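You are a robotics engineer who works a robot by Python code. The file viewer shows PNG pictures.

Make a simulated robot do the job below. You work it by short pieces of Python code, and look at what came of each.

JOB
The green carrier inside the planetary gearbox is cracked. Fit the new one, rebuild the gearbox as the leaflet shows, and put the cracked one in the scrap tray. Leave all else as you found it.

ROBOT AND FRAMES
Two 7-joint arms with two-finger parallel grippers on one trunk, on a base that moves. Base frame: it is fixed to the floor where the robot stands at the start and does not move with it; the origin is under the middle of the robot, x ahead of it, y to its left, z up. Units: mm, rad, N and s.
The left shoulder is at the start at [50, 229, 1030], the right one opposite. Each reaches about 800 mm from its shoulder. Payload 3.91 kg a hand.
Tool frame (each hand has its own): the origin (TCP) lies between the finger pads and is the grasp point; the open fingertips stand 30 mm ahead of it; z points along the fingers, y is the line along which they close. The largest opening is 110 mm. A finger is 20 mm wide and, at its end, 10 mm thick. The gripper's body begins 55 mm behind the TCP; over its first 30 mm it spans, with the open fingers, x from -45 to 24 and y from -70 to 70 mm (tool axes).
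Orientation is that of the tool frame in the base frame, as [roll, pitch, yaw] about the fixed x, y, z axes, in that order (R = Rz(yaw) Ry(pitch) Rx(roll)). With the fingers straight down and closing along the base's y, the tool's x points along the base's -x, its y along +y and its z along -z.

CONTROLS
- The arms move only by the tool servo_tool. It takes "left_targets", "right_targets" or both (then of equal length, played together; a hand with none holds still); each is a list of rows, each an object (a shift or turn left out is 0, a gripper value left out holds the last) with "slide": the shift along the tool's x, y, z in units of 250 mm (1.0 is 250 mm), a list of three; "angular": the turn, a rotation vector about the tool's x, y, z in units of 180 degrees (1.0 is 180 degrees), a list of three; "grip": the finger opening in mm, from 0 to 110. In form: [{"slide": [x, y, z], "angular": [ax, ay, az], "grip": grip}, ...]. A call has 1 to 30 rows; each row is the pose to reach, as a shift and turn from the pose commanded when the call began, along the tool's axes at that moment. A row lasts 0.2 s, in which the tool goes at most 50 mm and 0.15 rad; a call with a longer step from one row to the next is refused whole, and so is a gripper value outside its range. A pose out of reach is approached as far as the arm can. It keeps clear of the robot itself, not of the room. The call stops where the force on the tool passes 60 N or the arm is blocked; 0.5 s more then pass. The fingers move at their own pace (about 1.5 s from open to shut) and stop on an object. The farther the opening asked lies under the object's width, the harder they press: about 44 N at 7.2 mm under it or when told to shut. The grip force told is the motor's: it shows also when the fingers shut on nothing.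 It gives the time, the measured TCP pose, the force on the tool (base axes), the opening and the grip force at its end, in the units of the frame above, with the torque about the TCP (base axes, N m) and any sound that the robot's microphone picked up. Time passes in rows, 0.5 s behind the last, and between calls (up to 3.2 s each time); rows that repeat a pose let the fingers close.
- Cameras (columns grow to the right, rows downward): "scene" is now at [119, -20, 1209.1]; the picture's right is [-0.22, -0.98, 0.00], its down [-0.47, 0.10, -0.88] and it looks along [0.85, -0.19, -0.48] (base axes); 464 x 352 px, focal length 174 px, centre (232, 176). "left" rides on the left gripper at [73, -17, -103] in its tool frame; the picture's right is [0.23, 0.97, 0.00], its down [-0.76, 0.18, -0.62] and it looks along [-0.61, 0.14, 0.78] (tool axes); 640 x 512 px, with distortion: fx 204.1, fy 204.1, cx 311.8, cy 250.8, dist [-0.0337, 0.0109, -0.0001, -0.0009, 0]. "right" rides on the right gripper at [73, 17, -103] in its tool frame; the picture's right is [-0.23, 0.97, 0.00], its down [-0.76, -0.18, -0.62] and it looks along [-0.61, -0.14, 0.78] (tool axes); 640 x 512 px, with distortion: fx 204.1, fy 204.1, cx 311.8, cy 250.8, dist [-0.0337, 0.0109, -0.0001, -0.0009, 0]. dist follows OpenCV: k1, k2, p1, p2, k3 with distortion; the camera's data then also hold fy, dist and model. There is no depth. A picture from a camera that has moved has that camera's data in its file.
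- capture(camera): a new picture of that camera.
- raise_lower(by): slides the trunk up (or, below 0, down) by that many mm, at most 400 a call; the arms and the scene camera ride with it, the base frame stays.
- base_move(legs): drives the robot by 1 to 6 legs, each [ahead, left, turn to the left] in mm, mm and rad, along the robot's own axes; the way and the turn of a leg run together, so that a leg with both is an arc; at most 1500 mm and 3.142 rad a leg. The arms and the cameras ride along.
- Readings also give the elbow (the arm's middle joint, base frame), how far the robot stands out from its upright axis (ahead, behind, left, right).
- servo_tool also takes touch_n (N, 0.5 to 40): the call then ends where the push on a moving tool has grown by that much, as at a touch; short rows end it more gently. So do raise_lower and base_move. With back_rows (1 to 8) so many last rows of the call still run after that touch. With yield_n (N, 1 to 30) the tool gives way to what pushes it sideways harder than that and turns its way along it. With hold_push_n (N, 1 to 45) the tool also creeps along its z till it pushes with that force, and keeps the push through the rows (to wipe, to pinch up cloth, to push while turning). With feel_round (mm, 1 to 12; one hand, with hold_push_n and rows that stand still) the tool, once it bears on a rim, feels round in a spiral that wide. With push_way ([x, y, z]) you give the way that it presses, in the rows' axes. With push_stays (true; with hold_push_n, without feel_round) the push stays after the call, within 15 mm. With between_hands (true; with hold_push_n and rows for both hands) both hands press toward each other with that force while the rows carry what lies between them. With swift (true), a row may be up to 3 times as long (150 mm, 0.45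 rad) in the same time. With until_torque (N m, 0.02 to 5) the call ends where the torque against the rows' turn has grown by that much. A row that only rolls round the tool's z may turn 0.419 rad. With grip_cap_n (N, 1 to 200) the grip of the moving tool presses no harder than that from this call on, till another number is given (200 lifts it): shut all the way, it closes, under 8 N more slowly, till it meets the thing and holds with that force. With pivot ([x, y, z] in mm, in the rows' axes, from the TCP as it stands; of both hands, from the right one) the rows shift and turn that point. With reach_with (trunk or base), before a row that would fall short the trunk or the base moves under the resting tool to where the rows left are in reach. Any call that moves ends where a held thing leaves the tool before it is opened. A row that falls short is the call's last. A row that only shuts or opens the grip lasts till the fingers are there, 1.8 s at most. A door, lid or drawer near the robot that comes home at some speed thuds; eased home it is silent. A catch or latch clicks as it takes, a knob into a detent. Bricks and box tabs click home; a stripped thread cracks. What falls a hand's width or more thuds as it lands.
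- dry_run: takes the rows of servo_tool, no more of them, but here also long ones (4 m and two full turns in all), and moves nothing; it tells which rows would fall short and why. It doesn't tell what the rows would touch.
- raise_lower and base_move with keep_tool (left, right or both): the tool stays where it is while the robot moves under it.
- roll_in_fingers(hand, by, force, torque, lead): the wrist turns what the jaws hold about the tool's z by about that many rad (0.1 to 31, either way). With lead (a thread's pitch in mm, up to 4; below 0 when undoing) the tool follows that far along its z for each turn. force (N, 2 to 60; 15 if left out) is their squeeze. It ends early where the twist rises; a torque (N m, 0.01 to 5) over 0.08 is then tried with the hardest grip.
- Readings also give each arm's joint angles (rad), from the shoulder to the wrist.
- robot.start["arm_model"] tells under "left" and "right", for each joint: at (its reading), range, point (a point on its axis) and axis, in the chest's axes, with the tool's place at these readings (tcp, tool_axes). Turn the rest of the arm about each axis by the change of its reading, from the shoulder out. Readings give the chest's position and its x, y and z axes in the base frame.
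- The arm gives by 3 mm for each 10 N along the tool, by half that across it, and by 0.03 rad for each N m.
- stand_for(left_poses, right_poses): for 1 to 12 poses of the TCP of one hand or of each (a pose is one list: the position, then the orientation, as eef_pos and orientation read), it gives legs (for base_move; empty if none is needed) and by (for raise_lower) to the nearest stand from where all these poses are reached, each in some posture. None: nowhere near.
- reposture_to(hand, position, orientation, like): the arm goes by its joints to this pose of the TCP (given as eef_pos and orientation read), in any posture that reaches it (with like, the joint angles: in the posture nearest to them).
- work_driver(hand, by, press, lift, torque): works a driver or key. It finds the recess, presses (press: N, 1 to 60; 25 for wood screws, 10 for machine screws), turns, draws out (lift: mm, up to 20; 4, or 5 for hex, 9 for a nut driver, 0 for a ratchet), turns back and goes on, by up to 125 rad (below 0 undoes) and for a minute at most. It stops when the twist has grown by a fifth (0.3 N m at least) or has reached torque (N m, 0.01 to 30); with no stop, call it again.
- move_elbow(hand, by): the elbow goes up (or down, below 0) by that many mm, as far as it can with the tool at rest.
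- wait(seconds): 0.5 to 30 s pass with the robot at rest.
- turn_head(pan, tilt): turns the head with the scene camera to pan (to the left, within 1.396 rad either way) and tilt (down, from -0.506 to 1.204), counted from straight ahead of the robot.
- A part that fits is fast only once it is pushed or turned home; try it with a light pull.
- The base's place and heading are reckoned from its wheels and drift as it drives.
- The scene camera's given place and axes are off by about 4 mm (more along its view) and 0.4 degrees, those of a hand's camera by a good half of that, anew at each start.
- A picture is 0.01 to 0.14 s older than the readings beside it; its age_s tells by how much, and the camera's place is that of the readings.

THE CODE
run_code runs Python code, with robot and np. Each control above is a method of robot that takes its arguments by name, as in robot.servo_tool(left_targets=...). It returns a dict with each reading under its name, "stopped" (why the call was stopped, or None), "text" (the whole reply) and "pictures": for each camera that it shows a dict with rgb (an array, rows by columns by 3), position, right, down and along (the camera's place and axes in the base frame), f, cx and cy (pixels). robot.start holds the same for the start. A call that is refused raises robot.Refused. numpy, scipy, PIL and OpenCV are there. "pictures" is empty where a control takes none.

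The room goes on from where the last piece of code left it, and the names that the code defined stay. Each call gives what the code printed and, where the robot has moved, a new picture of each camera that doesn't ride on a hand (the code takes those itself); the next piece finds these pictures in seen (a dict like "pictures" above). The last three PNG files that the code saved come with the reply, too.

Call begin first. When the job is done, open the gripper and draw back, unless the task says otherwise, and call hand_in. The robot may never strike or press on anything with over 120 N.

Request:
begin()

```text
The code runs in /workdir/runs/start0.
clock: 0.0
left_eef_pos: [508.3, 89.0, 990.8]
left_orientation: [3.141, 0.001, -3.141]
left_force: [0.2, -0.8, 0.4]
left_wrist_torque: [-0.02, 0.04, 0.02]
left_gripper_width: 110.1
left_finger_force: 0.0
left_joint angles: [1.628, 0.319, -1.15, 1.34, 1.522, -2.011, 1.021]
left_elbow: [350.4, 309.0, 1055.1]
right_eef_pos: [349.6, -225.7, 1076.1]
right_orientation: [3.139, -0.001, -3.141]
right_force: [-0.5, 0.0, 0.2]
right_wrist_torque: [0.01, -0.01, 0.01]
right_gripper_width: 110.0
right_finger_force: 0.1
right_joint angles: [-0.319, 2.363, 0.822, 1.923, -0.754, 1.593, -2.32]
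right_elbow: [136.4, -434.6, 1244.2]
trunk travel left (down, up): [-250.0, 253.0]
robot x, y, heading: [0.8, 1.6, 0.001]
stands out: [555.0, 295.0, 382.0, 510.0]
chest position: [0.3, -0.1, 1029.6]
chest axes: [[1.0, 0.0, 0.0], [0.0, 1.0, 0.0], [0.0, 0.0, 1.0]]
head pan, tilt: [-0.218, 0.504]
at 0 s; pictures: scene
```

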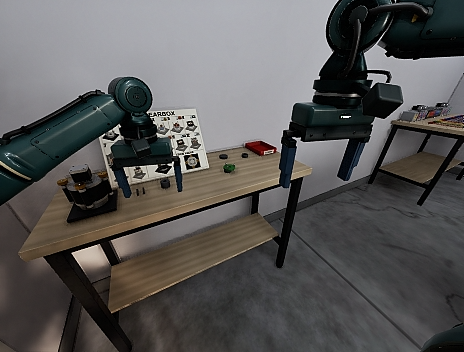

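```python
import numpy as np, cv2
from PIL import Image
print(robot.start.keys())
print({k:v for k,v in robot.start.items() if k not in ('pictures','text')})
for c in ['left','right']:
    r=robot.capture(camera=c)
    p=r['pictures'][c]
    print({k:v for k,v in p.items() if k!='rgb'})
    Image.fromarray(p['rgb']).resize((1280,1024),Image.LANCZOS).save(c+'.png')
p=robot.start['pictures']['scene']
Image.fromarray(p['rgb']).resize((464*3,352*3),Image.LANCZOS).save('scene.png')
```

```text
dict_keys(['stopped', 'text', 'clock', 'left_eef_pos', 'left_orientation', 'left_force', 'left_wrist_torque', 'left_gripper_width', 'left_finger_force', 'left_joint angles', 'left_elbow', 'right_eef_pos', 'right_orientation', 'right_force', 'right_wrist_torque', 'right_gripper_width', 'right_finger_force', 'right_joint angles', 'right_elbow', 'trunk travel left (down, up)', 'robot x, y, heading', 'stands out', 'chest position', 'chest axes', 'head pan, tilt', 'pictures', 'arm_model'])
{'stopped': None, 'clock': 0.0, 'left_eef_pos': [508.3, 89.0, 990.8], 'left_orientation': [3.141, 0.001, -3.141], 'left_force': [0.2, -0.8, 0.4], 'left_wrist_torque': [-0.02, 0.04, 0.02], 'left_gripper_width': 110.1, 'left_finger_force': 0.0, 'left_joint angles': [1.628, 0.319, -1.15, 1.34, 1.522, -2.011, 1.021], 'left_elbow': [350.4, 309.0, 1055.1], 'right_eef_pos': [349.6, -225.7, 1076.1], 'right_orientation': [3.139, -0.001, -3.141], 'right_force': [-0.5, 0.0, 0.2], 'right_wrist_torque': [0.01, -0.01, 0.01], 'right_gripper_width': 110.0, 'right_finger_force': 0.1, 'right_joint angles': [-0.319, 2.363, 0.822, 1.923, -0.754, 1.593, -2.32], 'right_elbow': [136.4, -434.6, 1244.2], 'trunk travel left (down, up)': [-250.0, 253.0], 'robot x, y, heading': [0.8, 1.6, 0.001], 'stands out': [555.0, 295.0, 382.0,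 510.0], 'chest position': [0.3, -0.1, 1029.6], 'chest axes': [[1.0, 0.0, 0.0], [0.0, 1.0, 0.0], [0.0, 0.0, 1.0]], 'head pan, tilt': [-0.218, 0.504], 'arm_model': {'left': {'at': [1.62769, 0.31974, -1.15, 1.33954, 1.52158, -2.0101, 1.02049], 'range': [[-1.15192, 2.96706], [-0.40143, 2.56563], [-2.56563, 2.56563], [0.03491, 2.51327], [-2.86234, 2.86234], [-2.00713, 2.00713], [-3.00197, 3.00197]], 'point': [[50.0, 164.6, 0.0], [50.0, 229.0, 0.0], [138.1, 258.2, 5.0], [349.1, 309.1, 25.2], [411.8, 245.1, 65.2], [508.3, 87.8, 151.9], [508.3, 87.8, 96.9]], 'axis': [[0.0, -1.0, 0.0], [-0.0569, 0.0, 0.9984], [-0.9478, -0.3143, -0.054], [0.1801, -0.3877, -0.904], [-0.4733, 0.7715, -0.4252], [-0.8524, -0.523, 0.0], [0.0001, 0.0, 1.0]], 'slides': [False, False, False, False, False, False, False], 'tcp': [508.3, 87.8, -38.1], 'tool_axes': [[-1.0, 0.0, 0.0001], [0.0, 1.0, 0.0], [-0.0001, 0.0, -1.0]]}, 'right': {'at': [-0.32009, 2.36265, 0.8217, 1.92405, -0.75451, 1.59418, -2.31989], 'range': [[-1.15192, 2.96706], [-0.40143, 2.56563], [-2.56563, 2.56563], [0.03491, 2.51327], [-2.86234, 2.86234], [-2.00713, 2.00713], [-3.00197, 3.00197]], 'point': [[50.0, -164.6, 0.0], [50.0, -229.0, 0.0], [70.8, -294.3, 62.8], [135.6, -436.4, 214.9], [210.8, -375.7, 231.7], [349.7, -226.4, 236.5], [349.7, -226.4, 181.5]], 'axis': [[0.0, -1.0, 0.0], [-0.9492, 0.0, 0.3147], [0.2239, -0.7025, 0.6755], [-0.5445, 0.4847, 0.6846], [0.681, 0.7319, 0.0234], [-0.7321, 0.6811, -0.0002], [0.0002, -0.0001, -1.0]], 'slides': [False, False, False, False, False, False, False], 'tcp': [349.7, -226.4, 46.5], 'tool_axes': [[-1.0, 0.0002, -0.0002], [0.0002, 1.0, -0.0001], [0.0002, -0.0001, -1.0]]}}}
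{'position': array([ 434.8,   71.1, 1095.7]), 'right': array([-2.253e-01,  9.743e-01, -6.000e-04]), 'down': array([0.7627, 0.1768, 0.6221]), 'along': array([ 0.6062,  0.1396, -0.783 ]), 'f': 204.1, 'cx': 311.8, 'cy': 250.8, 'fy': 204.1, 'dist': array([-0.0337,  0.0109, -0.0001, -0.0009,  0.    ]), 'model': 'radial', 'age_s': 0.027}
{'position': array([ 277.1, -209.8, 1179.4]), 'right': array([0.2277, 0.9737, 0.0011]), 'down': array([ 0.7612, -0.1787,  0.6235]), 'along': array([ 0.6072, -0.1412, -0.7818]), 'f': 204.1, 'cx': 311.8, 'cy': 250.8, 'fy': 204.1, 'dist': array([-0.0337,  0.0109, -0.0001, -0.0009,  0.    ]), 'model': 'radial', 'age_s': 0.019}
at 0 s; pictures: left.png, right.png, scene.png
```

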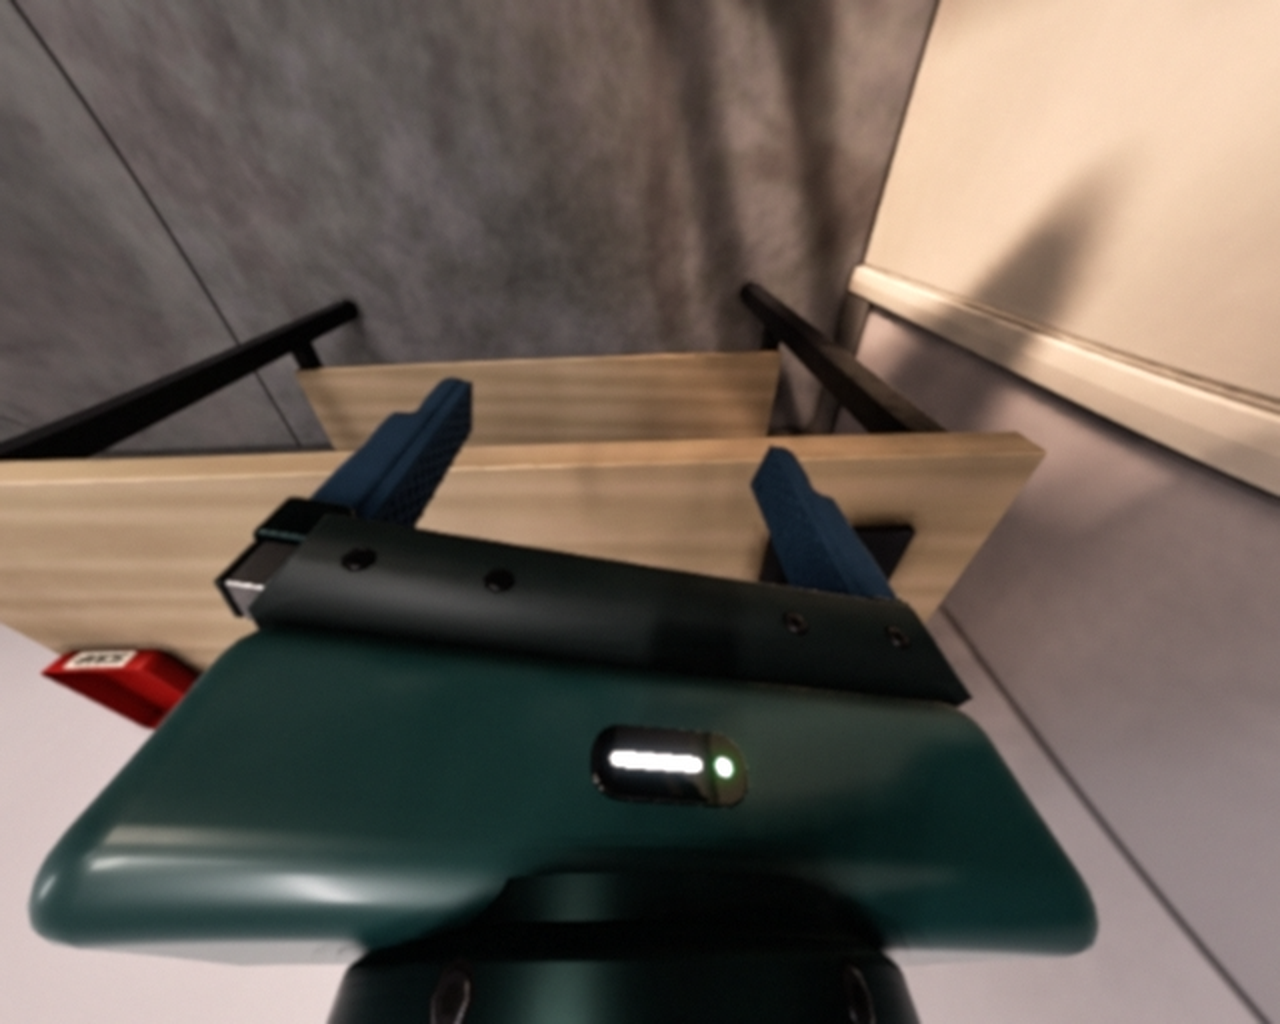

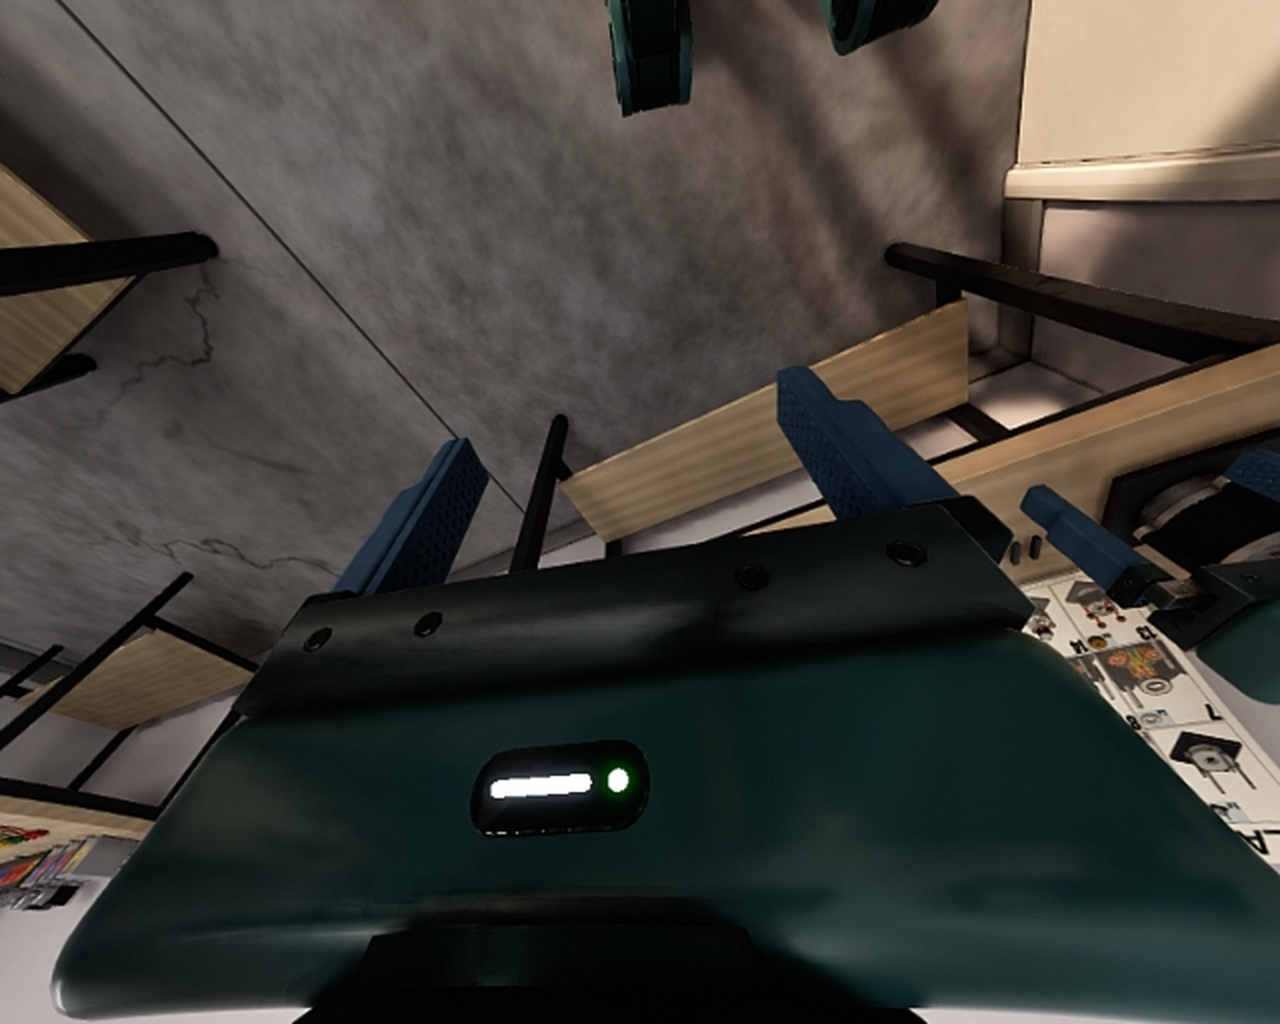

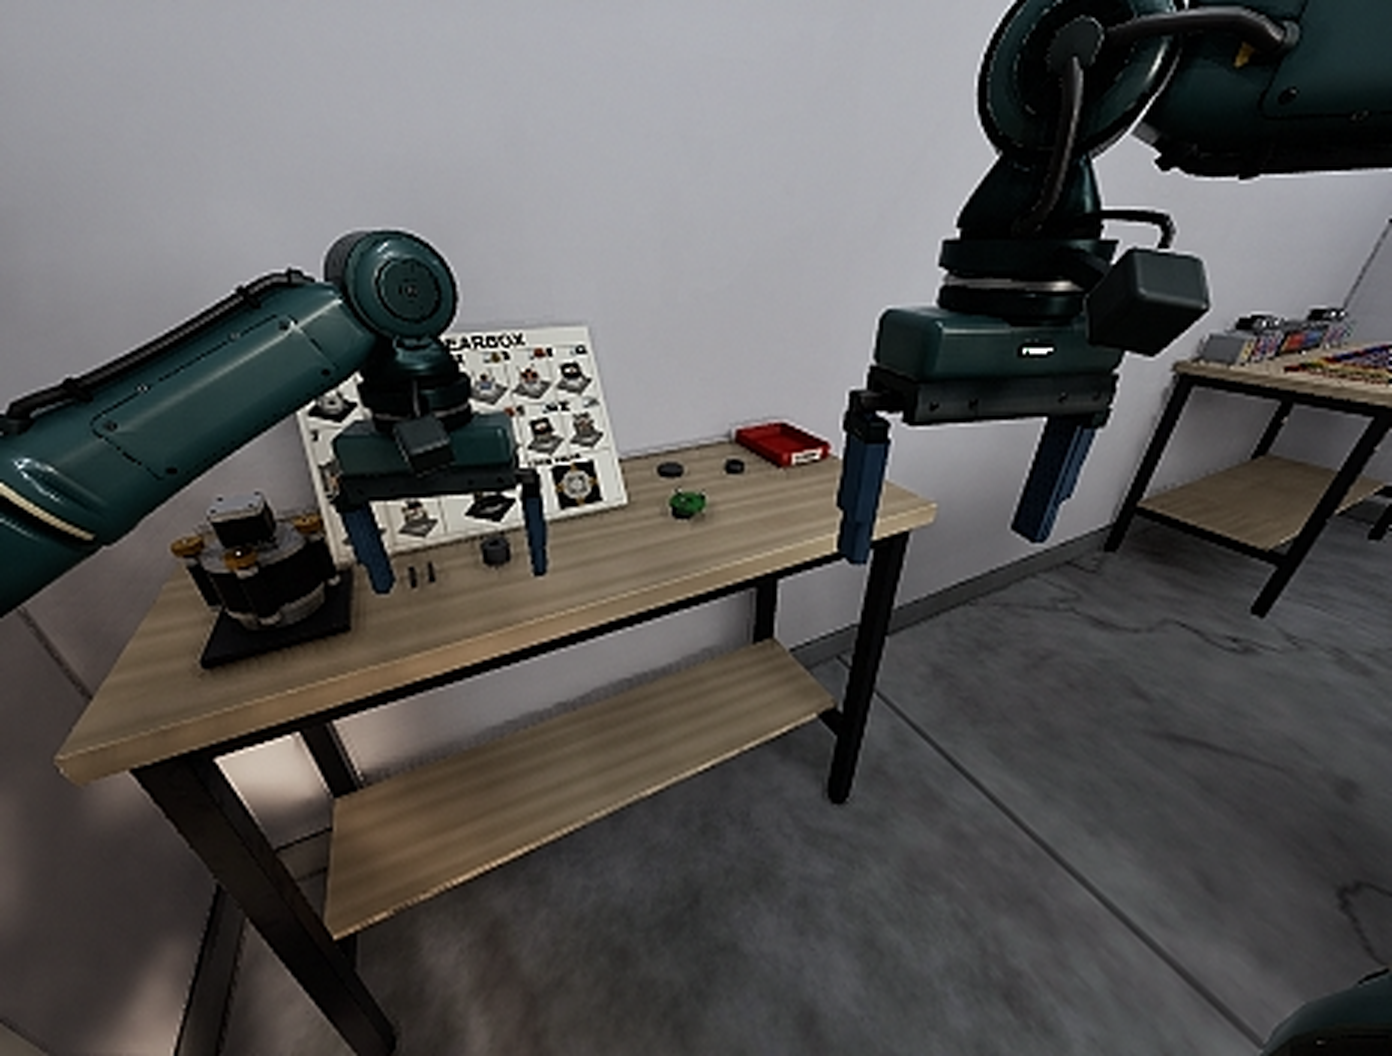

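```python
from scipy.spatial.transform import Rotation as Rot
import json, pickle
S={'r':robot.start}
def upd(r):
    S['r']={**S['r'],**{k:v for k,v in r.items()}}
    return r
def pose(h):
    r=S['r']; return np.array(r[h+'_eef_pos'],float), Rot.from_euler('xyz',r[h+'_orientation']).as_matrix()
def ray(p,u,v):
    K=np.array([[p['f'],0,p['cx']],[0,p.get('fy',p['f']),p['cy']],[0,0,1.]])
    if p.get('dist') is not None:
        xy=cv2.undistortPointsIter(np.array([[[u,v]]],float),K,np.array(p['dist'],float),None,None,(cv2.TERM_CRITERIA_COUNT|cv2.TERM_CRITERIA_EPS,50,1e-9))[0,0]
    else: xy=[(u-p['cx'])/p['f'],(v-p['cy'])/p['f']]
    d=xy[0]*np.array(p['right'])+xy[1]*np.array(p['down'])+np.array(p['along'])
    return np.array(p['position'],float), d/np.linalg.norm(d)
def proj(p,X):
    X=np.atleast_2d(np.array(X,float))-np.array(p['position'])
    x=X@np.array(p['right']);y=X@np.array(p['down']);z=X@np.array(p['along'])
    a=x/z;b=y/z
    if p.get('dist') is not None:
        k1,k2,p1,p2,k3=p['dist']; r2=a*a+b*b; f=1+k1*r2+k2*r2*r2+k3*r2**3
        a,b=a*f+2*p1*a*b+p2*(r2+2*a*a), b*f+p1*(r2+2*b*b)+2*p2*a*b
    return np.stack([a*p['f']+p['cx'],b*p.get('fy',p['f'])+p['cy']],-1)
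def onz(p,u,v,z):
    o,d=ray(p,u,v); return o+d*(z-o[2])/d[2]
def tri(*obs):
    A=np.zeros((3,3));b=np.zeros(3);rs=[]
    for p,u,v in obs:
        o,d=ray(p,u,v);M=np.eye(3)-np.outer(d,d);A+=M;b+=M@o;rs.append((o,M))
    X=np.linalg.solve(A,b)
    return X.round(1),[round(float(np.linalg.norm(M@(X-o))),1) for o,M in rs]
PICS={}
def cap(c,name=None,scale=2,save=True):
    r=robot.capture(camera=c); p=r['pictures'][c]
    upd({k:v for k,v in r.items() if k!='pictures'})
    name=name or c
    PICS[name]=p
    if save:
        im=Image.fromarray(p['rgb']); im.resize((im.width*scale,im.height*scale),Image.LANCZOS).save(name+'.png')
    return p
np.set_printoptions(precision=2,suppress=True)
sc=robot.start['pictures']['scene']
L=cap('left','L0',save=False);Rr=cap('right','R0',save=False)
print(tri((sc,55/3,758/3),(L,1043/2,453/2)))
X,_=tri((sc,55/3,758/3),(L,1043/2,453/2))
zt=X[2]
for n,(u,v) in dict(fr=(937,503),tray=(790,465),green=(687,512),d1=(670,470),d2=(735,468),gear=(496,558),pins=(420,585),base_fl=(202,667),base_fr=(350,627),leaf_br=(628,503),leaf_bl=(340,565),back=(730,440)).items():
    print(n,onz(sc,u/3,v/3,zt))
print(tri((sc,390/3,1045/3),(L,750/2,290/2),(Rr,893/2,253/2)))
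print(tri((sc,838/3,800/3),(L,352/2,308/2),(Rr,561/2,420/2)))
```

```text
(array([525.1, 448.3, 818.4]), [4.3, 4.3])
fr [ 806.22 -592.43  818.4 ]
tray [1021.52 -412.11  818.4 ]
green [ 865.69 -170.99  818.4 ]
d1 [1047.94 -174.92  818.4 ]
d2 [1030.27 -301.08  818.4 ]
gear [785.35 119.62 818.4 ]
pins [738.03 208.42 818.4 ]
base_fl [628.11 396.13 818.4 ]
base_fr [665.46 267.57 818.4 ]
leaf_br [920.27 -79.91 818.4 ]
leaf_bl [813.03 326.95 818.4 ]
back [1190.02 -336.15  818.4 ]
(array([562.8, 405.9,  33.8]), [3.2, 3.0, 4.2])
(array([ 832. , -544.6,  -13. ]), [2.9, 3.6, 2.8])
at 0 s; pictures: none, as the robot has not moved
```

```python
ims=[]
for pan,tilt in [(1.2,0.5),(0.3,1.1),(-1.0,0.6)]:
    r=upd(robot.turn_head(pan=pan,tilt=tilt))
    p=cap('scene','sc_%d'%len(ims),save=False); ims.append(p['rgb'])
Image.fromarray(np.hstack(ims)).resize((464*3*3//2,352*3//2),Image.LANCZOS).save('pan.png')
r=upd(robot.turn_head(pan=0.3,tilt=0.5))
print(r['text'])
```

```text
clock: 7.3
left_eef_pos: [508.3, 89.0, 990.8]
left_orientation: [3.141, 0.001, -3.141]
left_force: [0.1, 0.6, -0.2]
left_wrist_torque: [-0.03, 0.01, 0.0]
left_gripper_width: 110.1
left_finger_force: 0.0
left_joint angles: [1.628, 0.319, -1.15, 1.34, 1.522, -2.011, 1.021]
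left_elbow: [350.4, 309.0, 1055.1]
right_eef_pos: [349.6, -225.7, 1076.1]
right_orientation: [3.139, -0.001, -3.141]
right_force: [0.3, -0.2, 0.6]
right_wrist_torque: [-0.01, 0.01, -0.01]
right_gripper_width: 110.0
right_finger_force: 0.0
right_joint angles: [-0.319, 2.363, 0.822, 1.923, -0.754, 1.593, -2.32]
right_elbow: [136.4, -434.6, 1244.2]
trunk travel left (down, up): [-250.0, 253.0]
robot x, y, heading: [0.8, 1.6, 0.001]
stands out: [555.0, 295.0, 382.0, 510.0]
chest position: [0.3, -0.1, 1029.6]
chest axes: [[1.0, 0.0, 0.0], [0.0, 1.0, 0.0], [0.0, 0.0, 1.0]]
head pan, tilt: [0.298, 0.499]
at 7 s; pictures: scene
```

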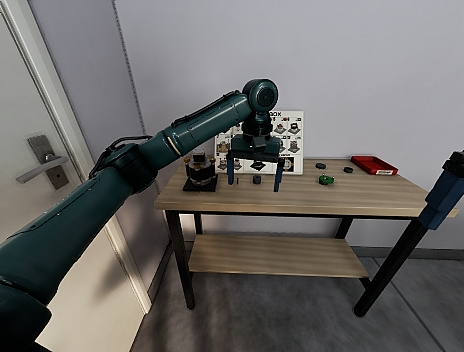

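View /workdir/runs/start0/pan.png

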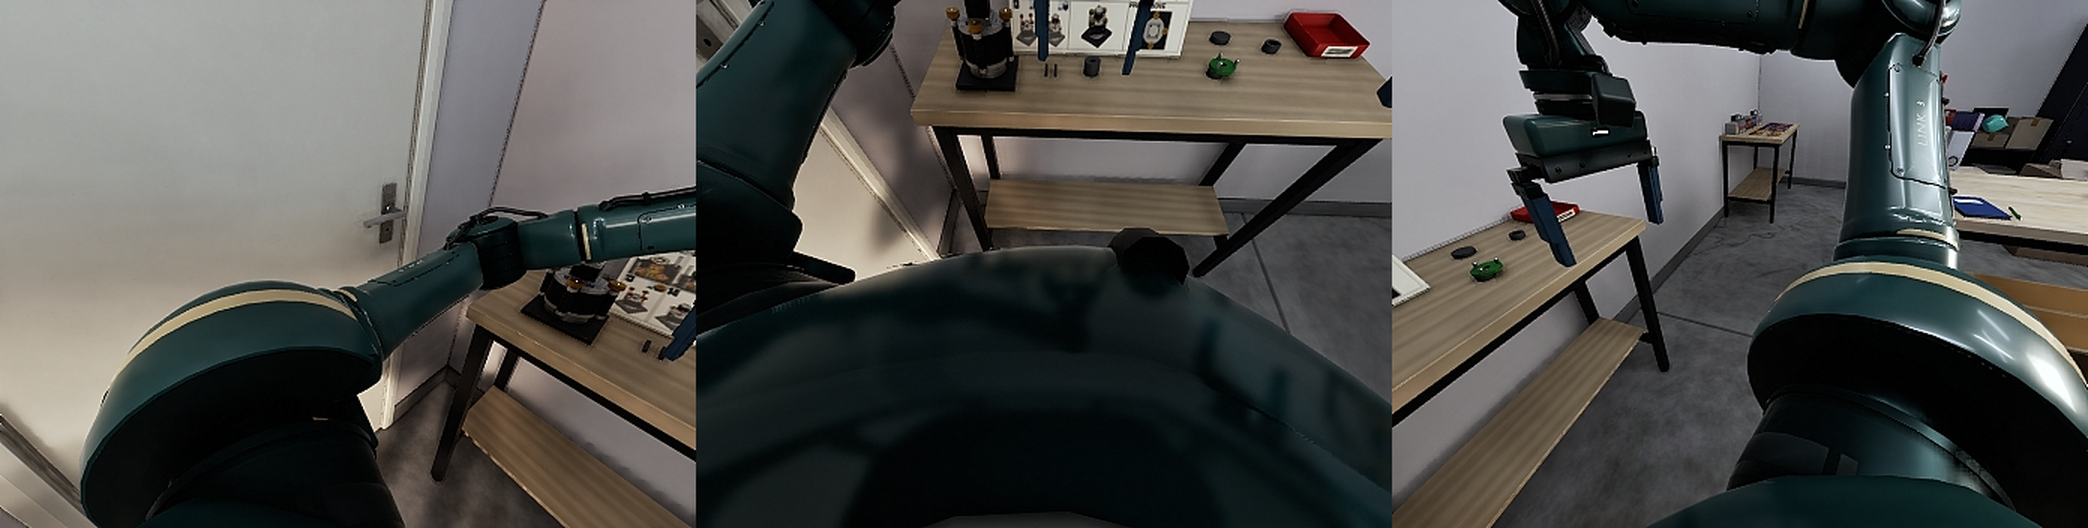

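```python
TH=0.264
RW=Rot.from_euler('z',TH).as_matrix()  # W -> base
def toW(v): return RW.T@np.array(v,float)
def picW(p):
    q=dict(p)
    for k in ('position','right','down','along'): q[k]=toW(p[k])
    return q
def pose(h):
    r=S['r']; return toW(r[h+'_eef_pos']), RW.T@Rot.from_euler('xyz',r[h+'_orientation']).as_matrix()
def cap(c,name=None,scale=2,save=True,rot=False):
    r=robot.capture(camera=c); p=picW(r['pictures'][c])
    upd({k:v for k,v in r.items() if k!='pictures'})
    if c!='scene': p['tcp'],p['Rt']=pose(c)
    name=name or c
    PICS[name]=p
    if save:
        im=Image.fromarray(p['rgb']); im=im.resize((im.width*scale,im.height*scale),Image.LANCZOS)
        if rot: im=im.rotate(180)
        im.save(name+'.png')
    return p
LW=picW(L);RW0=picW(Rr)
print('door bottom',onz(LW,866/2,265/2,0),onz(LW,938/2,0,0),onz(RW0,1017/2,165/2,0),onz(RW0,1030/2,0,0))
print('corner',onz(RW0,1028/2,358/2,0))
print('wheel',onz(Rr,655/2,112/2,100),onz(Rr,845/2,52/2,100))
print('legs',toW([562.8,405.9,0]),toW([832,-544.6,0]))
s0=picW(PICS['sc_0']); s3=picW(seen['scene'])
print('handle',tri((s0,366/1.5,222/1.5),(s3,18,179)))
```

```text
door bottom [610.99 525.59   0.  ] [205.39 516.3    0.  ] [605.78 530.29   0.  ] [341.93 528.11   0.  ]
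corner [1131.34  588.26    0.  ]
wheel [ 185.76 -123.87  100.  ] [184.95 229.52 100.  ]
legs [649.22 244.98   0.  ] [ 661.06 -742.84    0.  ]
handle (array([ 435.6,  478. , 1020.1]), [0.5, 0.5])
at 7 s; pictures: none, as the robot has not moved
```

```python
RD=np.array([[-1,0,0],[0,1,0],[0,0,-1.]])
def Rz(a): return Rot.from_euler('z',a,degrees=True).as_matrix()
def Ry(a): return Rot.from_euler('y',a,degrees=True).as_matrix()
def Rx(a): return Rot.from_euler('x',a,degrees=True).as_matrix()
def down(yaw=0): return Rz(yaw)@RD
def mkrows(h,wps,step=35,astep=0.11,grip=None,start=None):
    p0,R0=start or pose(h); rows=[]; pc,Rc=p0,R0
    for wp in wps:
        P=pc if wp[0] is None else np.array(wp[0],float); R=Rc if wp[1] is None else wp[1]
        rv=Rot.from_matrix(Rc.T@R).as_rotvec()
        n=max(1,int(np.ceil(max(np.linalg.norm(P-pc)/step,np.linalg.norm(rv)/astep))))
        for i in range(1,n+1):
            t=i/n; Pi=pc+(P-pc)*t; Ri=Rc@Rot.from_rotvec(rv*t).as_matrix()
            rows.append((Pi,Ri))
        pc,Rc=P,R
    return rows
def rel(rows,p0,R0,grip=None):
    out=[]
    for Pi,Ri in rows:
        d=dict(slide=(R0.T@(Pi-p0)/250).tolist(),angular=(Rot.from_matrix(R0.T@Ri).as_rotvec()/np.pi).tolist())
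        if grip is not None: d['grip']=float(grip)
        out.append(d)
    return out
def st(h,r=None):
    r=S['r']; p,R=pose(h)
    e=Rot.from_matrix(R@RD.T).as_euler('xyz',degrees=True)
    print(h,'p',p.round(1),'rot',e.round(1),'F',toW(r[h+'_force']).round(1),'T',toW(r[h+'_wrist_torque']).round(2),'w',r[h+'_gripper_width'],'gf',r[h+'_finger_force'],'stop',r.get('stopped'), ('SOUND '+str([l for l in r['text'].split('\n') if 'sound' in l.lower() or 'heard' in l.lower()])) if ('sound' in r['text'].lower() or 'heard' in r['text'].lower()) else '')
def path(h,wps,step=35,astep=0.11,grip=None,quiet=False,**kw):
    rows=mkrows(h,wps,step,astep)
    while rows:
        ch,rows=rows[:28],rows[28:]
        p0,R0=pose(h)
        r=upd(robot.servo_tool(**{h+'_targets':rel(ch,p0,R0,grip)},**kw))
        if r['stopped']: break
        if rows and np.linalg.norm(pose(h)[0]-ch[-1][0])>12: print('fell short'); break
    if not quiet: st(h)
    return r
def move(h,P=None,R=None,**kw): return path(h,[(P,R)],**kw)
def dry(h,wps):
    p0,R0=pose(h)
    rows=[];pc,Rc=p0,R0
    for P,R in wps:
        pc=pc if P is None else np.array(P,float); Rc=Rc if R is None else R; rows.append((pc,Rc))
    r=robot.dry_run(**{h+'_targets':rel(rows,p0,R0)}); print(r['text']); return r
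def grip(h,w,n=1,**kw):
    r=upd(robot.servo_tool(**{h+'_targets':[dict(grip=float(w))]*n},**kw)); st(h); return r
def base():
    x,y,t=S['r']['robot x, y, heading']; return toW([x,y,0])[:2].round(1),round(t-TH,3)
p,R=pose('left')
move('left',toW([380,200,1090]),R)
print(S['r']['text'])
```

```text
left p [ 419.7   93.4 1092. ] rot [ -0.1  -0.1 -15.1] F [ 0.4 -0.8  0.6] T [0.02 0.05 0.03] w 110.1 gf 0.0 stop None 
clock: 8.9
left_eef_pos: [380.8, 199.7, 1092.0]
left_orientation: [-3.14, 0.001, -3.141]
left_force: [0.6, -0.7, 0.6]
left_wrist_torque: [0.01, 0.05, 0.03]
left_gripper_width: 110.1
left_finger_force: 0.0
left_joint angles: [2.059, 0.787, -1.361, 1.778, 2.065, -2.014, 1.141]
left_elbow: [251.7, 437.4, 1145.6]
right_eef_pos: [349.7, -225.6, 1075.8]
right_orientation: [3.139, -0.001, -3.141]
right_force: [-1.1, -0.1, 0.2]
right_wrist_torque: [-0.04, 0.01, -0.02]
right_gripper_width: 110.0
right_finger_force: 0.0
right_joint angles: [-0.321, 2.361, 0.82, 1.929, -0.756, 1.59, -2.318]
right_elbow: [136.2, -436.7, 1245.8]
left joints allow a turn about the tool's z of: [4.014, -2.269]
trunk travel left (down, up): [-250.0, 253.0]
robot x, y, heading: [0.8, 1.6, 0.001]
stands out: [426.0, 295.0, 502.0, 510.0]
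chest position: [0.8, 0.0, 1030.8]
chest axes: [[1.0, -0.0001, -0.0002], [0.0001, 1.0, -0.0001], [0.0002, 0.0001, 1.0]]
head pan, tilt: [0.3, 0.499]
at 9 s; pictures: scene
```

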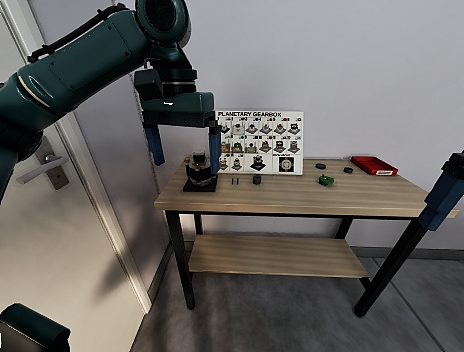

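```python
r=upd(robot.base_move(legs=[[34,-128,0],[0,0,TH],[230,0,0]]))
print(r['text']); print(base())
r=upd(robot.turn_head(pan=0.0,tilt=0.55))
st('left');st('right')
p=cap('scene','sc',3)
```

```text
clock: 13.1
left_eef_pos: [571.7, 223.5, 1091.9]
left_orientation: [-3.142, 0.0, -2.873]
left_force: [1.0, -0.3, 0.8]
left_wrist_torque: [0.0, -0.01, -0.01]
left_gripper_width: 110.1
left_finger_force: 0.1
left_joint angles: [2.059, 0.784, -1.361, 1.775, 2.065, -2.016, 1.143]
left_elbow: [387.1, 416.8, 1145.3]
right_eef_pos: [655.0, -194.3, 1075.8]
right_orientation: [3.141, 0.001, -2.873]
right_force: [-0.7, 1.5, 0.0]
right_wrist_torque: [0.03, 0.01, -0.02]
right_gripper_width: 110.0
right_finger_force: 0.0
right_joint angles: [-0.321, 2.361, 0.82, 1.927, -0.756, 1.592, -2.318]
right_elbow: [507.0, -448.5, 1245.8]
trunk travel left (down, up): [-251.0, 252.0]
robot x, y, heading: [260.8, -67.9, 0.269]
stands out: [426.0, 295.0, 501.0, 510.0]
chest position: [257.7, -69.3, 1030.9]
chest axes: [[0.9641, 0.2654, -0.0002], [-0.2654, 0.9641, 0.0], [0.0002, 0.0001, 1.0]]
head pan, tilt: [0.3, 0.499]
(array([ 234. , -133.6]), 0.005)
left p [ 610.7   66.7 1092. ] rot [0.  0.  0.3] F [-0.1  0.   0.3] T [ 0.02 -0.01 -0.01] w 110.1 gf 0.0 stop None 
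right p [ 582.1 -358.5 1075.9] rot [ 0.  -0.1  0.3] F [1.1 0.6 0.9] T [ 0.03  0.06 -0.02] w 110.0 gf 0.0 stop None
at 14 s; pictures: scene, sc.png
```

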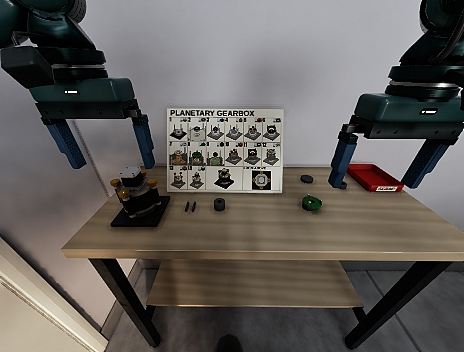

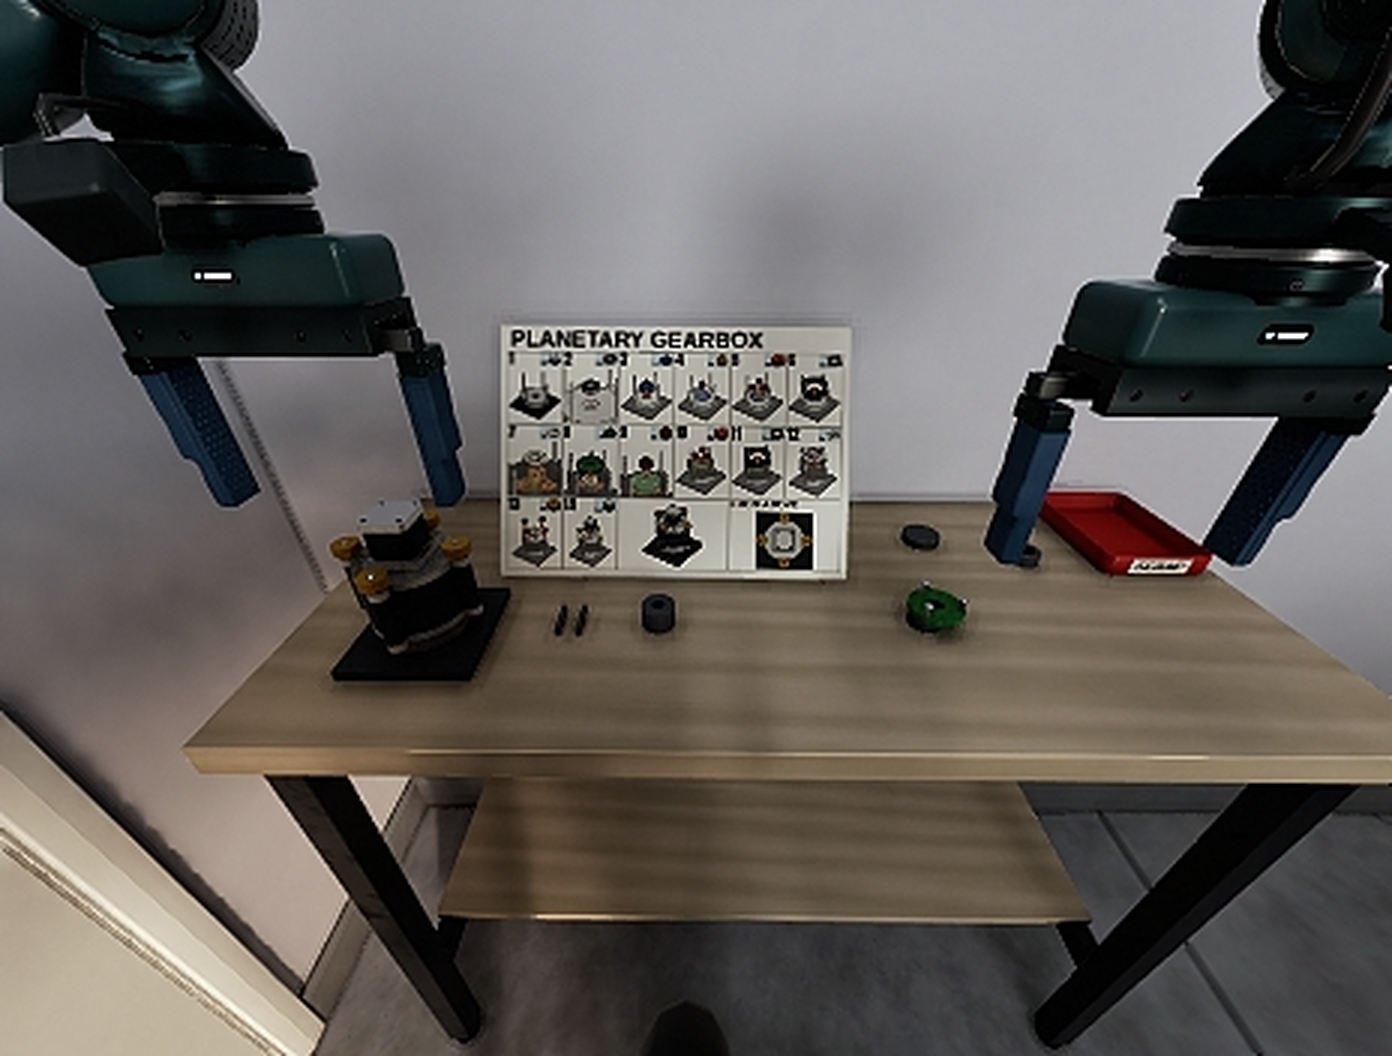

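```python
s0=picW(sc); s1=PICS['sc']
for n,a,b in [('tr',(587,326),(851,327)),('br',(628,503),(848,579)),('green',(687,503),(934,609)),('cyl',(496,543),(659,602)),('corner',(55,758),(184,746)),('basefl',(202,667),(332,680)),('motor top',(240,507),(392,517)),('d1',(670,468),(920,535))]:
    print(n,tri((s0,a[0]/3,a[1]/3),(s1,b[0]/3,b[1]/3)))
for n,(u,v) in dict(bl=(501,579),br=(848,579),back=(900,500),fe=(1000,754),fe2=(300,748)).items(): print(n,onz(s1,u/3,v/3,815))
```

```text
tr (array([1004.1, -315. , 1085.4]), [0.9, 0.9])
br (array([ 857.3, -314.2,  823.6]), [0.5, 0.5])
green (array([ 785.2, -387.8,  838. ]), [0.3, 0.3])
cyl (array([788. , -92.3, 843.4]), [1.4, 1.4])
corner (array([627.7, 299.9, 819.8]), [0.0, 0.0])
basefl (array([691.7, 210.1, 829.6]), [0.6, 0.6])
motor top (array([758.3, 144.5, 967. ]), [0.3, 0.3])
d1 (array([ 941.5, -430.6,  833.6]), [0.6, 0.6])
bl [866.66 110.56 815.  ]
br [ 868.51 -318.81  815.  ]
back [1073.69 -450.55  815.  ]
fe [ 626.38 -387.39  815.  ]
fe2 [629.53 204.91 815.  ]
at 14 s; pictures: none, as the robot has not moved
```

```python
LO=np.array([859.,108,822]); LV=np.array([1004-859,0,1085-822.]); LH=np.linalg.norm(LV); LV/=LH; LU=np.array([0,-1.,0]); LN=np.cross(LU,LV)
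print(LN,LH)
CAMT={'right':np.array([73,17,-103.]),'left':np.array([73,-17,-103.])}
def leafpose(u,v,d=200,phi=45,yaw=0):
    X=LO+LU*u+LV*v; R=Rz(yaw)@Ry(-phi)@RD
    return X+LN*d-R@CAMT['right'],R
P,R=leafpose(300,150,205)
print(P)
dry('right',[([700,-300,1075],R),(P,R)])
```

```text
[-0.88  0.    0.48] 300.32315928013276
[ 876.35 -209.   1031.12]
right hand would fall short: row 2 (row 2: joint 1, 2 at its end (1 is at the shoulder); short by 88.0 mm and 0.0 rad; another posture of the arm reaches the last pose; with reach_with the robot looks for a place from which the rows are in reach)
at 14 s; pictures: scene
```

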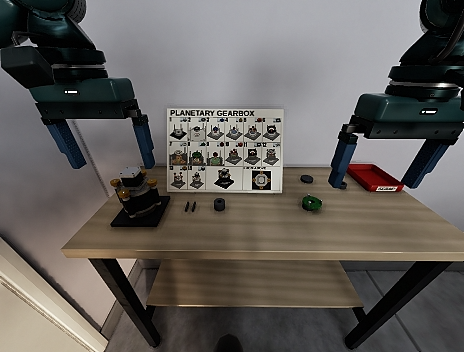

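```python
from scipy.optimize import least_squares
AM=robot.start['arm_model']
def fk(h,q,full=False):
    m=AM[h]; R=np.eye(3); t=np.zeros(3); pts=[]
    for i in range(7):
        a=np.array(m['axis'][i]); a=a/np.linalg.norm(a); c=np.array(m['point'][i])
        pts.append(R@c+t)
        Ri=Rot.from_rotvec(a*(q[i]-m['at'][i])).as_matrix()
        t=R@(c-Ri@c)+t; R=R@Ri
    P=R@np.array(m['tcp'])+t; Rt=R@np.array(m['tool_axes']).T
    return (P,Rt,np.array(pts)) if full else (P,Rt)
def chest():
    r=S['r']; return toW(r['chest position']), RW.T@np.array(r['chest axes']).T
def fkW(h,q,ch=None):
    c,Rc=ch or chest(); P,R,pts=fk(h,q,True); return c+Rc@P,Rc@R,c+pts@Rc.T
for h in('left','right'):
    P,R,pts=fkW(h,S['r'][h+'_joint angles']); print(P,pose(h)[0]); print(np.round(R-pose(h)[1],3).max())
def iks(h,P,R,ch=None,n=25,seed=0,q0=None):
    rg=np.array(AM[h]['range']); mid=rg.mean(1); half=(rg[:,1]-rg[:,0])/2; rs=np.random.RandomState(seed); out=[]
    for k in range(n):
        x0=mid+half*rs.uniform(-.8,.8,7) if q0 is None else np.clip(q0,rg[:,0]+1e-3,rg[:,1]-1e-3)
        def f(q):
            p,r,_=fkW(h,q,ch); return np.r_[(p-P),200*Rot.from_matrix(R.T@r).as_rotvec(),1.0*((q-mid)/half)**3]
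        s=least_squares(f,x0,bounds=(rg[:,0],rg[:,1]),max_nfev=80)
        if np.linalg.norm(s.fun[:6])<1:
            if not any(np.abs(s.x-o[1]).max()<0.3 for o in out): out.append((float((half-np.abs(s.x-mid)).min()),s.x,fkW(h,s.x,ch)[2][3]))
    out.sort(key=lambda o:-o[0]); return out
import time
t=time.time()
for z in (1030,1200):
  ch=(np.array([310,-110,z]),np.eye(3))
  for h,P,R in [('left',[765,145,950],RD),('right',[765,145,950],down(30)),('right',[785,-388,840],RD),('right',)+leafpose(200,150)]:
    print(z,h,P)
    for o in iks(h,np.array(P),R,ch,n=10)[:3]: print('   ',round(o[0],2),o[1],o[2].round())
print(time.time()-t)
```

```text
[ 610.94   66.41 1091.66] [ 610.65   66.66 1092.  ]
0.002
[ 581.76 -359.2  1076.23] [ 582.11 -358.52 1075.9 ]
0.002
1030 left [765, 145, 950]
    0.36 [ 2.    0.91 -1.78  1.76 -1.29  1.65 -2.31] [ 549.  352. 1111.]
1030 right [765, 145, 950]
1030 right [785, -388, 840]
    0.5 [ 1.68  0.95 -1.72  1.72 -1.51  1.5  -2.38] [ 555. -580. 1049.]
    0.19 [-0.96  2.37  0.71  1.72 -1.18  1.14 -2.47] [ 559. -546. 1149.]
    0.0 [ 2.25 -0.4   2.57  1.72  0.9   0.93  2.38] [ 595. -228. 1200.]
1030 right [ 880.73 -109.   1028.71]
    0.62 [ 2.04  0.22 -1.75  1.52 -1.87  1.32 -1.77] [ 635. -388. 1166.]
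    0.57 [ 1.92  0.23 -1.59  1.52  1.15 -1.43  1.32] [ 648. -392. 1134.]
    0.34 [ 2.4   0.06 -2.23  1.52  1.66 -0.92  1.42] [ 579. -343. 1251.]
1200 left [765, 145, 950]
    0.59 [ 1.52  0.94 -1.7   1.8  -1.64  1.41 -2.27] [ 558.  358. 1188.]
    0.09 [-1.07  2.42  0.67  1.8  -1.28  0.98 -2.33] [ 578.  315. 1302.]
1200 right [765, 145, 950]
1200 right [785, -388, 840]
    0.6 [ 1.26  0.87 -1.67  1.57 -1.78  1.24 -2.4 ] [ 563. -564. 1132.]
    0.23 [ 0.54  0.59 -0.53  1.57  0.75 -1.78  0.44] [ 511. -502.  983.]
    0.02 [ 1.81 -0.37  2.54  1.57  1.23  0.72  2.21] [ 649. -238. 1252.]
1200 right [ 880.73 -109.   1028.71]
    0.61 [ 1.73  0.22 -1.88  1.61 -2.25  1.22 -1.52] [ 664. -387. 1242.]
    0.59 [ 1.46  0.26 -1.55  1.61  0.69 -1.42  1.42] [ 663. -398. 1166.]
    0.56 [ 1.83  0.18 -2.01  1.61  0.97 -1.13  1.69] [ 660. -376. 1271.]
10.1059730052948
at 14 s; pictures: none, as the robot has not moved
```

```python
r=upd(robot.raise_lower(by=170)); st('left'); st('right')
def repost(h,P,R,like=None):
    kw={} if like is None else dict(like=[float(x) for x in like])
    r=upd(robot.reposture_to(hand=h,position=(RW@np.array(P,float)).tolist(),orientation=Rot.from_matrix(RW@R).as_euler('xyz').tolist(),**kw)); st(h); print(r[h+'_joint angles'],toW(r[h+'_elbow']).round()); return r
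for h,P in (('right',[640,-360,1150]),('left',[640,90,1150])):
    s=iks(h,np.array(P),RD,q0=np.array([1.6,0.95,-1.7,1.9,-1.5,1.5,-2.3]),n=1); print(s)
    repost(h,P,RD,s[0][1])
print(S['r']['text'])
```

```text
left p [ 612.4   66.6 1262.4] rot [0.  0.  0.3] F [-0.2  0.5 -0.6] T [-0.01  0.01 -0.01] w 110.1 gf 0.0 stop None 
right p [ 581.8 -359.2 1246.2] rot [ 0.  -0.1  0.3] F [-0.3 -0.7 -0.3] T [ 0.01 -0.01 -0.02] w 110.0 gf 0.0 stop None 
[(0.32434094941350966, array([ 2.1 ,  0.93, -1.77,  1.91, -1.2 ,  1.68, -2.16]), array([ 459.3, -596.8, 1299.2]))]
right p [ 641.8 -360.1 1149.9] rot [ 0.1 -0.1 -0.2] F [-0.7 -0.2  0.1] T [ 0.01 -0.01 -0.02] w 110.0 gf 0.0 stop None 
[2.039, 0.932, -1.693, 1.913, -1.22, 1.716, -2.143] [ 465. -598. 1289.]
[(0.3343421614583748, array([ 2.1 ,  0.9 , -1.77,  1.91, -1.19,  1.67, -2.15]), array([ 460.46,  328.1 , 1302.03]))]
left p [ 640.6   90.2 1150.1] rot [-0.3  0.1  0.2] F [ 0.2 -0.1  0.4] T [0.02 0.05 0.01] w 110.1 gf 0.1 stop None 
[2.061, 0.909, -1.726, 1.908, -1.208, 1.691, -2.147] [ 463.  326. 1294.]
clock: 27.5
left_eef_pos: [594.9, 254.2, 1150.1]
left_orientation: [-3.137, -0.001, -2.874]
left_force: [0.2, -0.1, 0.4]
left_wrist_torque: [0.01, 0.05, 0.01]
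left_gripper_width: 110.1
left_finger_force: 0.1
left_joint angles: [2.061, 0.909, -1.726, 1.908, -1.208, 1.691, -2.147]
left_elbow: [361.7, 435.5, 1294.2]
right_eef_pos: [713.4, -180.2, 1149.7]
right_orientation: [3.137, -0.001, -2.881]
right_force: [0.1, -1.0, -0.8]
right_wrist_torque: [-0.01, -0.03, 0.01]
right_gripper_width: 110.0
right_finger_force: 0.0
right_joint angles: [2.037, 0.934, -1.691, 1.915, -1.222, 1.712, -2.143]
right_elbow: [604.2, -455.4, 1291.3]
trunk travel left (down, up): [-421.0, 82.0]
robot x, y, heading: [259.8, -69.0, 0.269]
stands out: [457.0, 295.0, 526.0, 530.0]
chest position: [258.7, -69.2, 1201.6]
chest axes: [[0.9641, 0.2654, 0.0], [-0.2654, 0.9641, 0.0], [0.0, 0.0, 1.0]]
head pan, tilt: [0.0, 0.552]
at 28 s; pictures: scene
```

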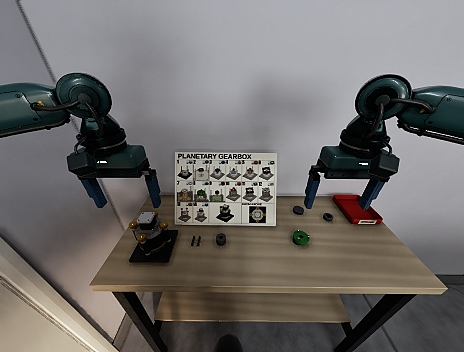

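```python
r=upd(robot.base_move(legs=[[75,20,0]])); print(base())
P,R=leafpose(330,200,205)
dry('right',[([760,-300,1130],R),(P,R),leafpose(100,200,205,yaw=10)])
path('right',[([760,-300,1130],R),(P,R)])
p=cap('right','lf0',rot=True)
def rect(p,O,U,V,ur,vr,s=3,interp=cv2.INTER_LANCZOS4):
    us=np.arange(ur[0],ur[1],1/s); vs=np.arange(vr[1],vr[0],-1/s)
    uu,vv=np.meshgrid(us,vs); X=O+uu[...,None]*U+vv[...,None]*V
    m=proj(p,X.reshape(-1,3)).reshape(uu.shape+(2,)).astype(np.float32)
    return cv2.remap(p['rgb'],m[...,0],m[...,1],interp)
Image.fromarray(rect(p,LO,LU,LV,(-10,435),(-10,310),3)).save('lfr.png')
```

```text
(array([ 302.8, -116.1]), 0.0)
every row is in reach
right p [ 900.3 -238.8 1074. ] rot [ -0.1 -44.9  -0. ] F [-0.   1.4 -0.2] T [ 0.04 -0.   -0.02] w 110.0 gf 0.0 stop None
at 32 s; pictures: scene, lf0.png, lfr.png
```

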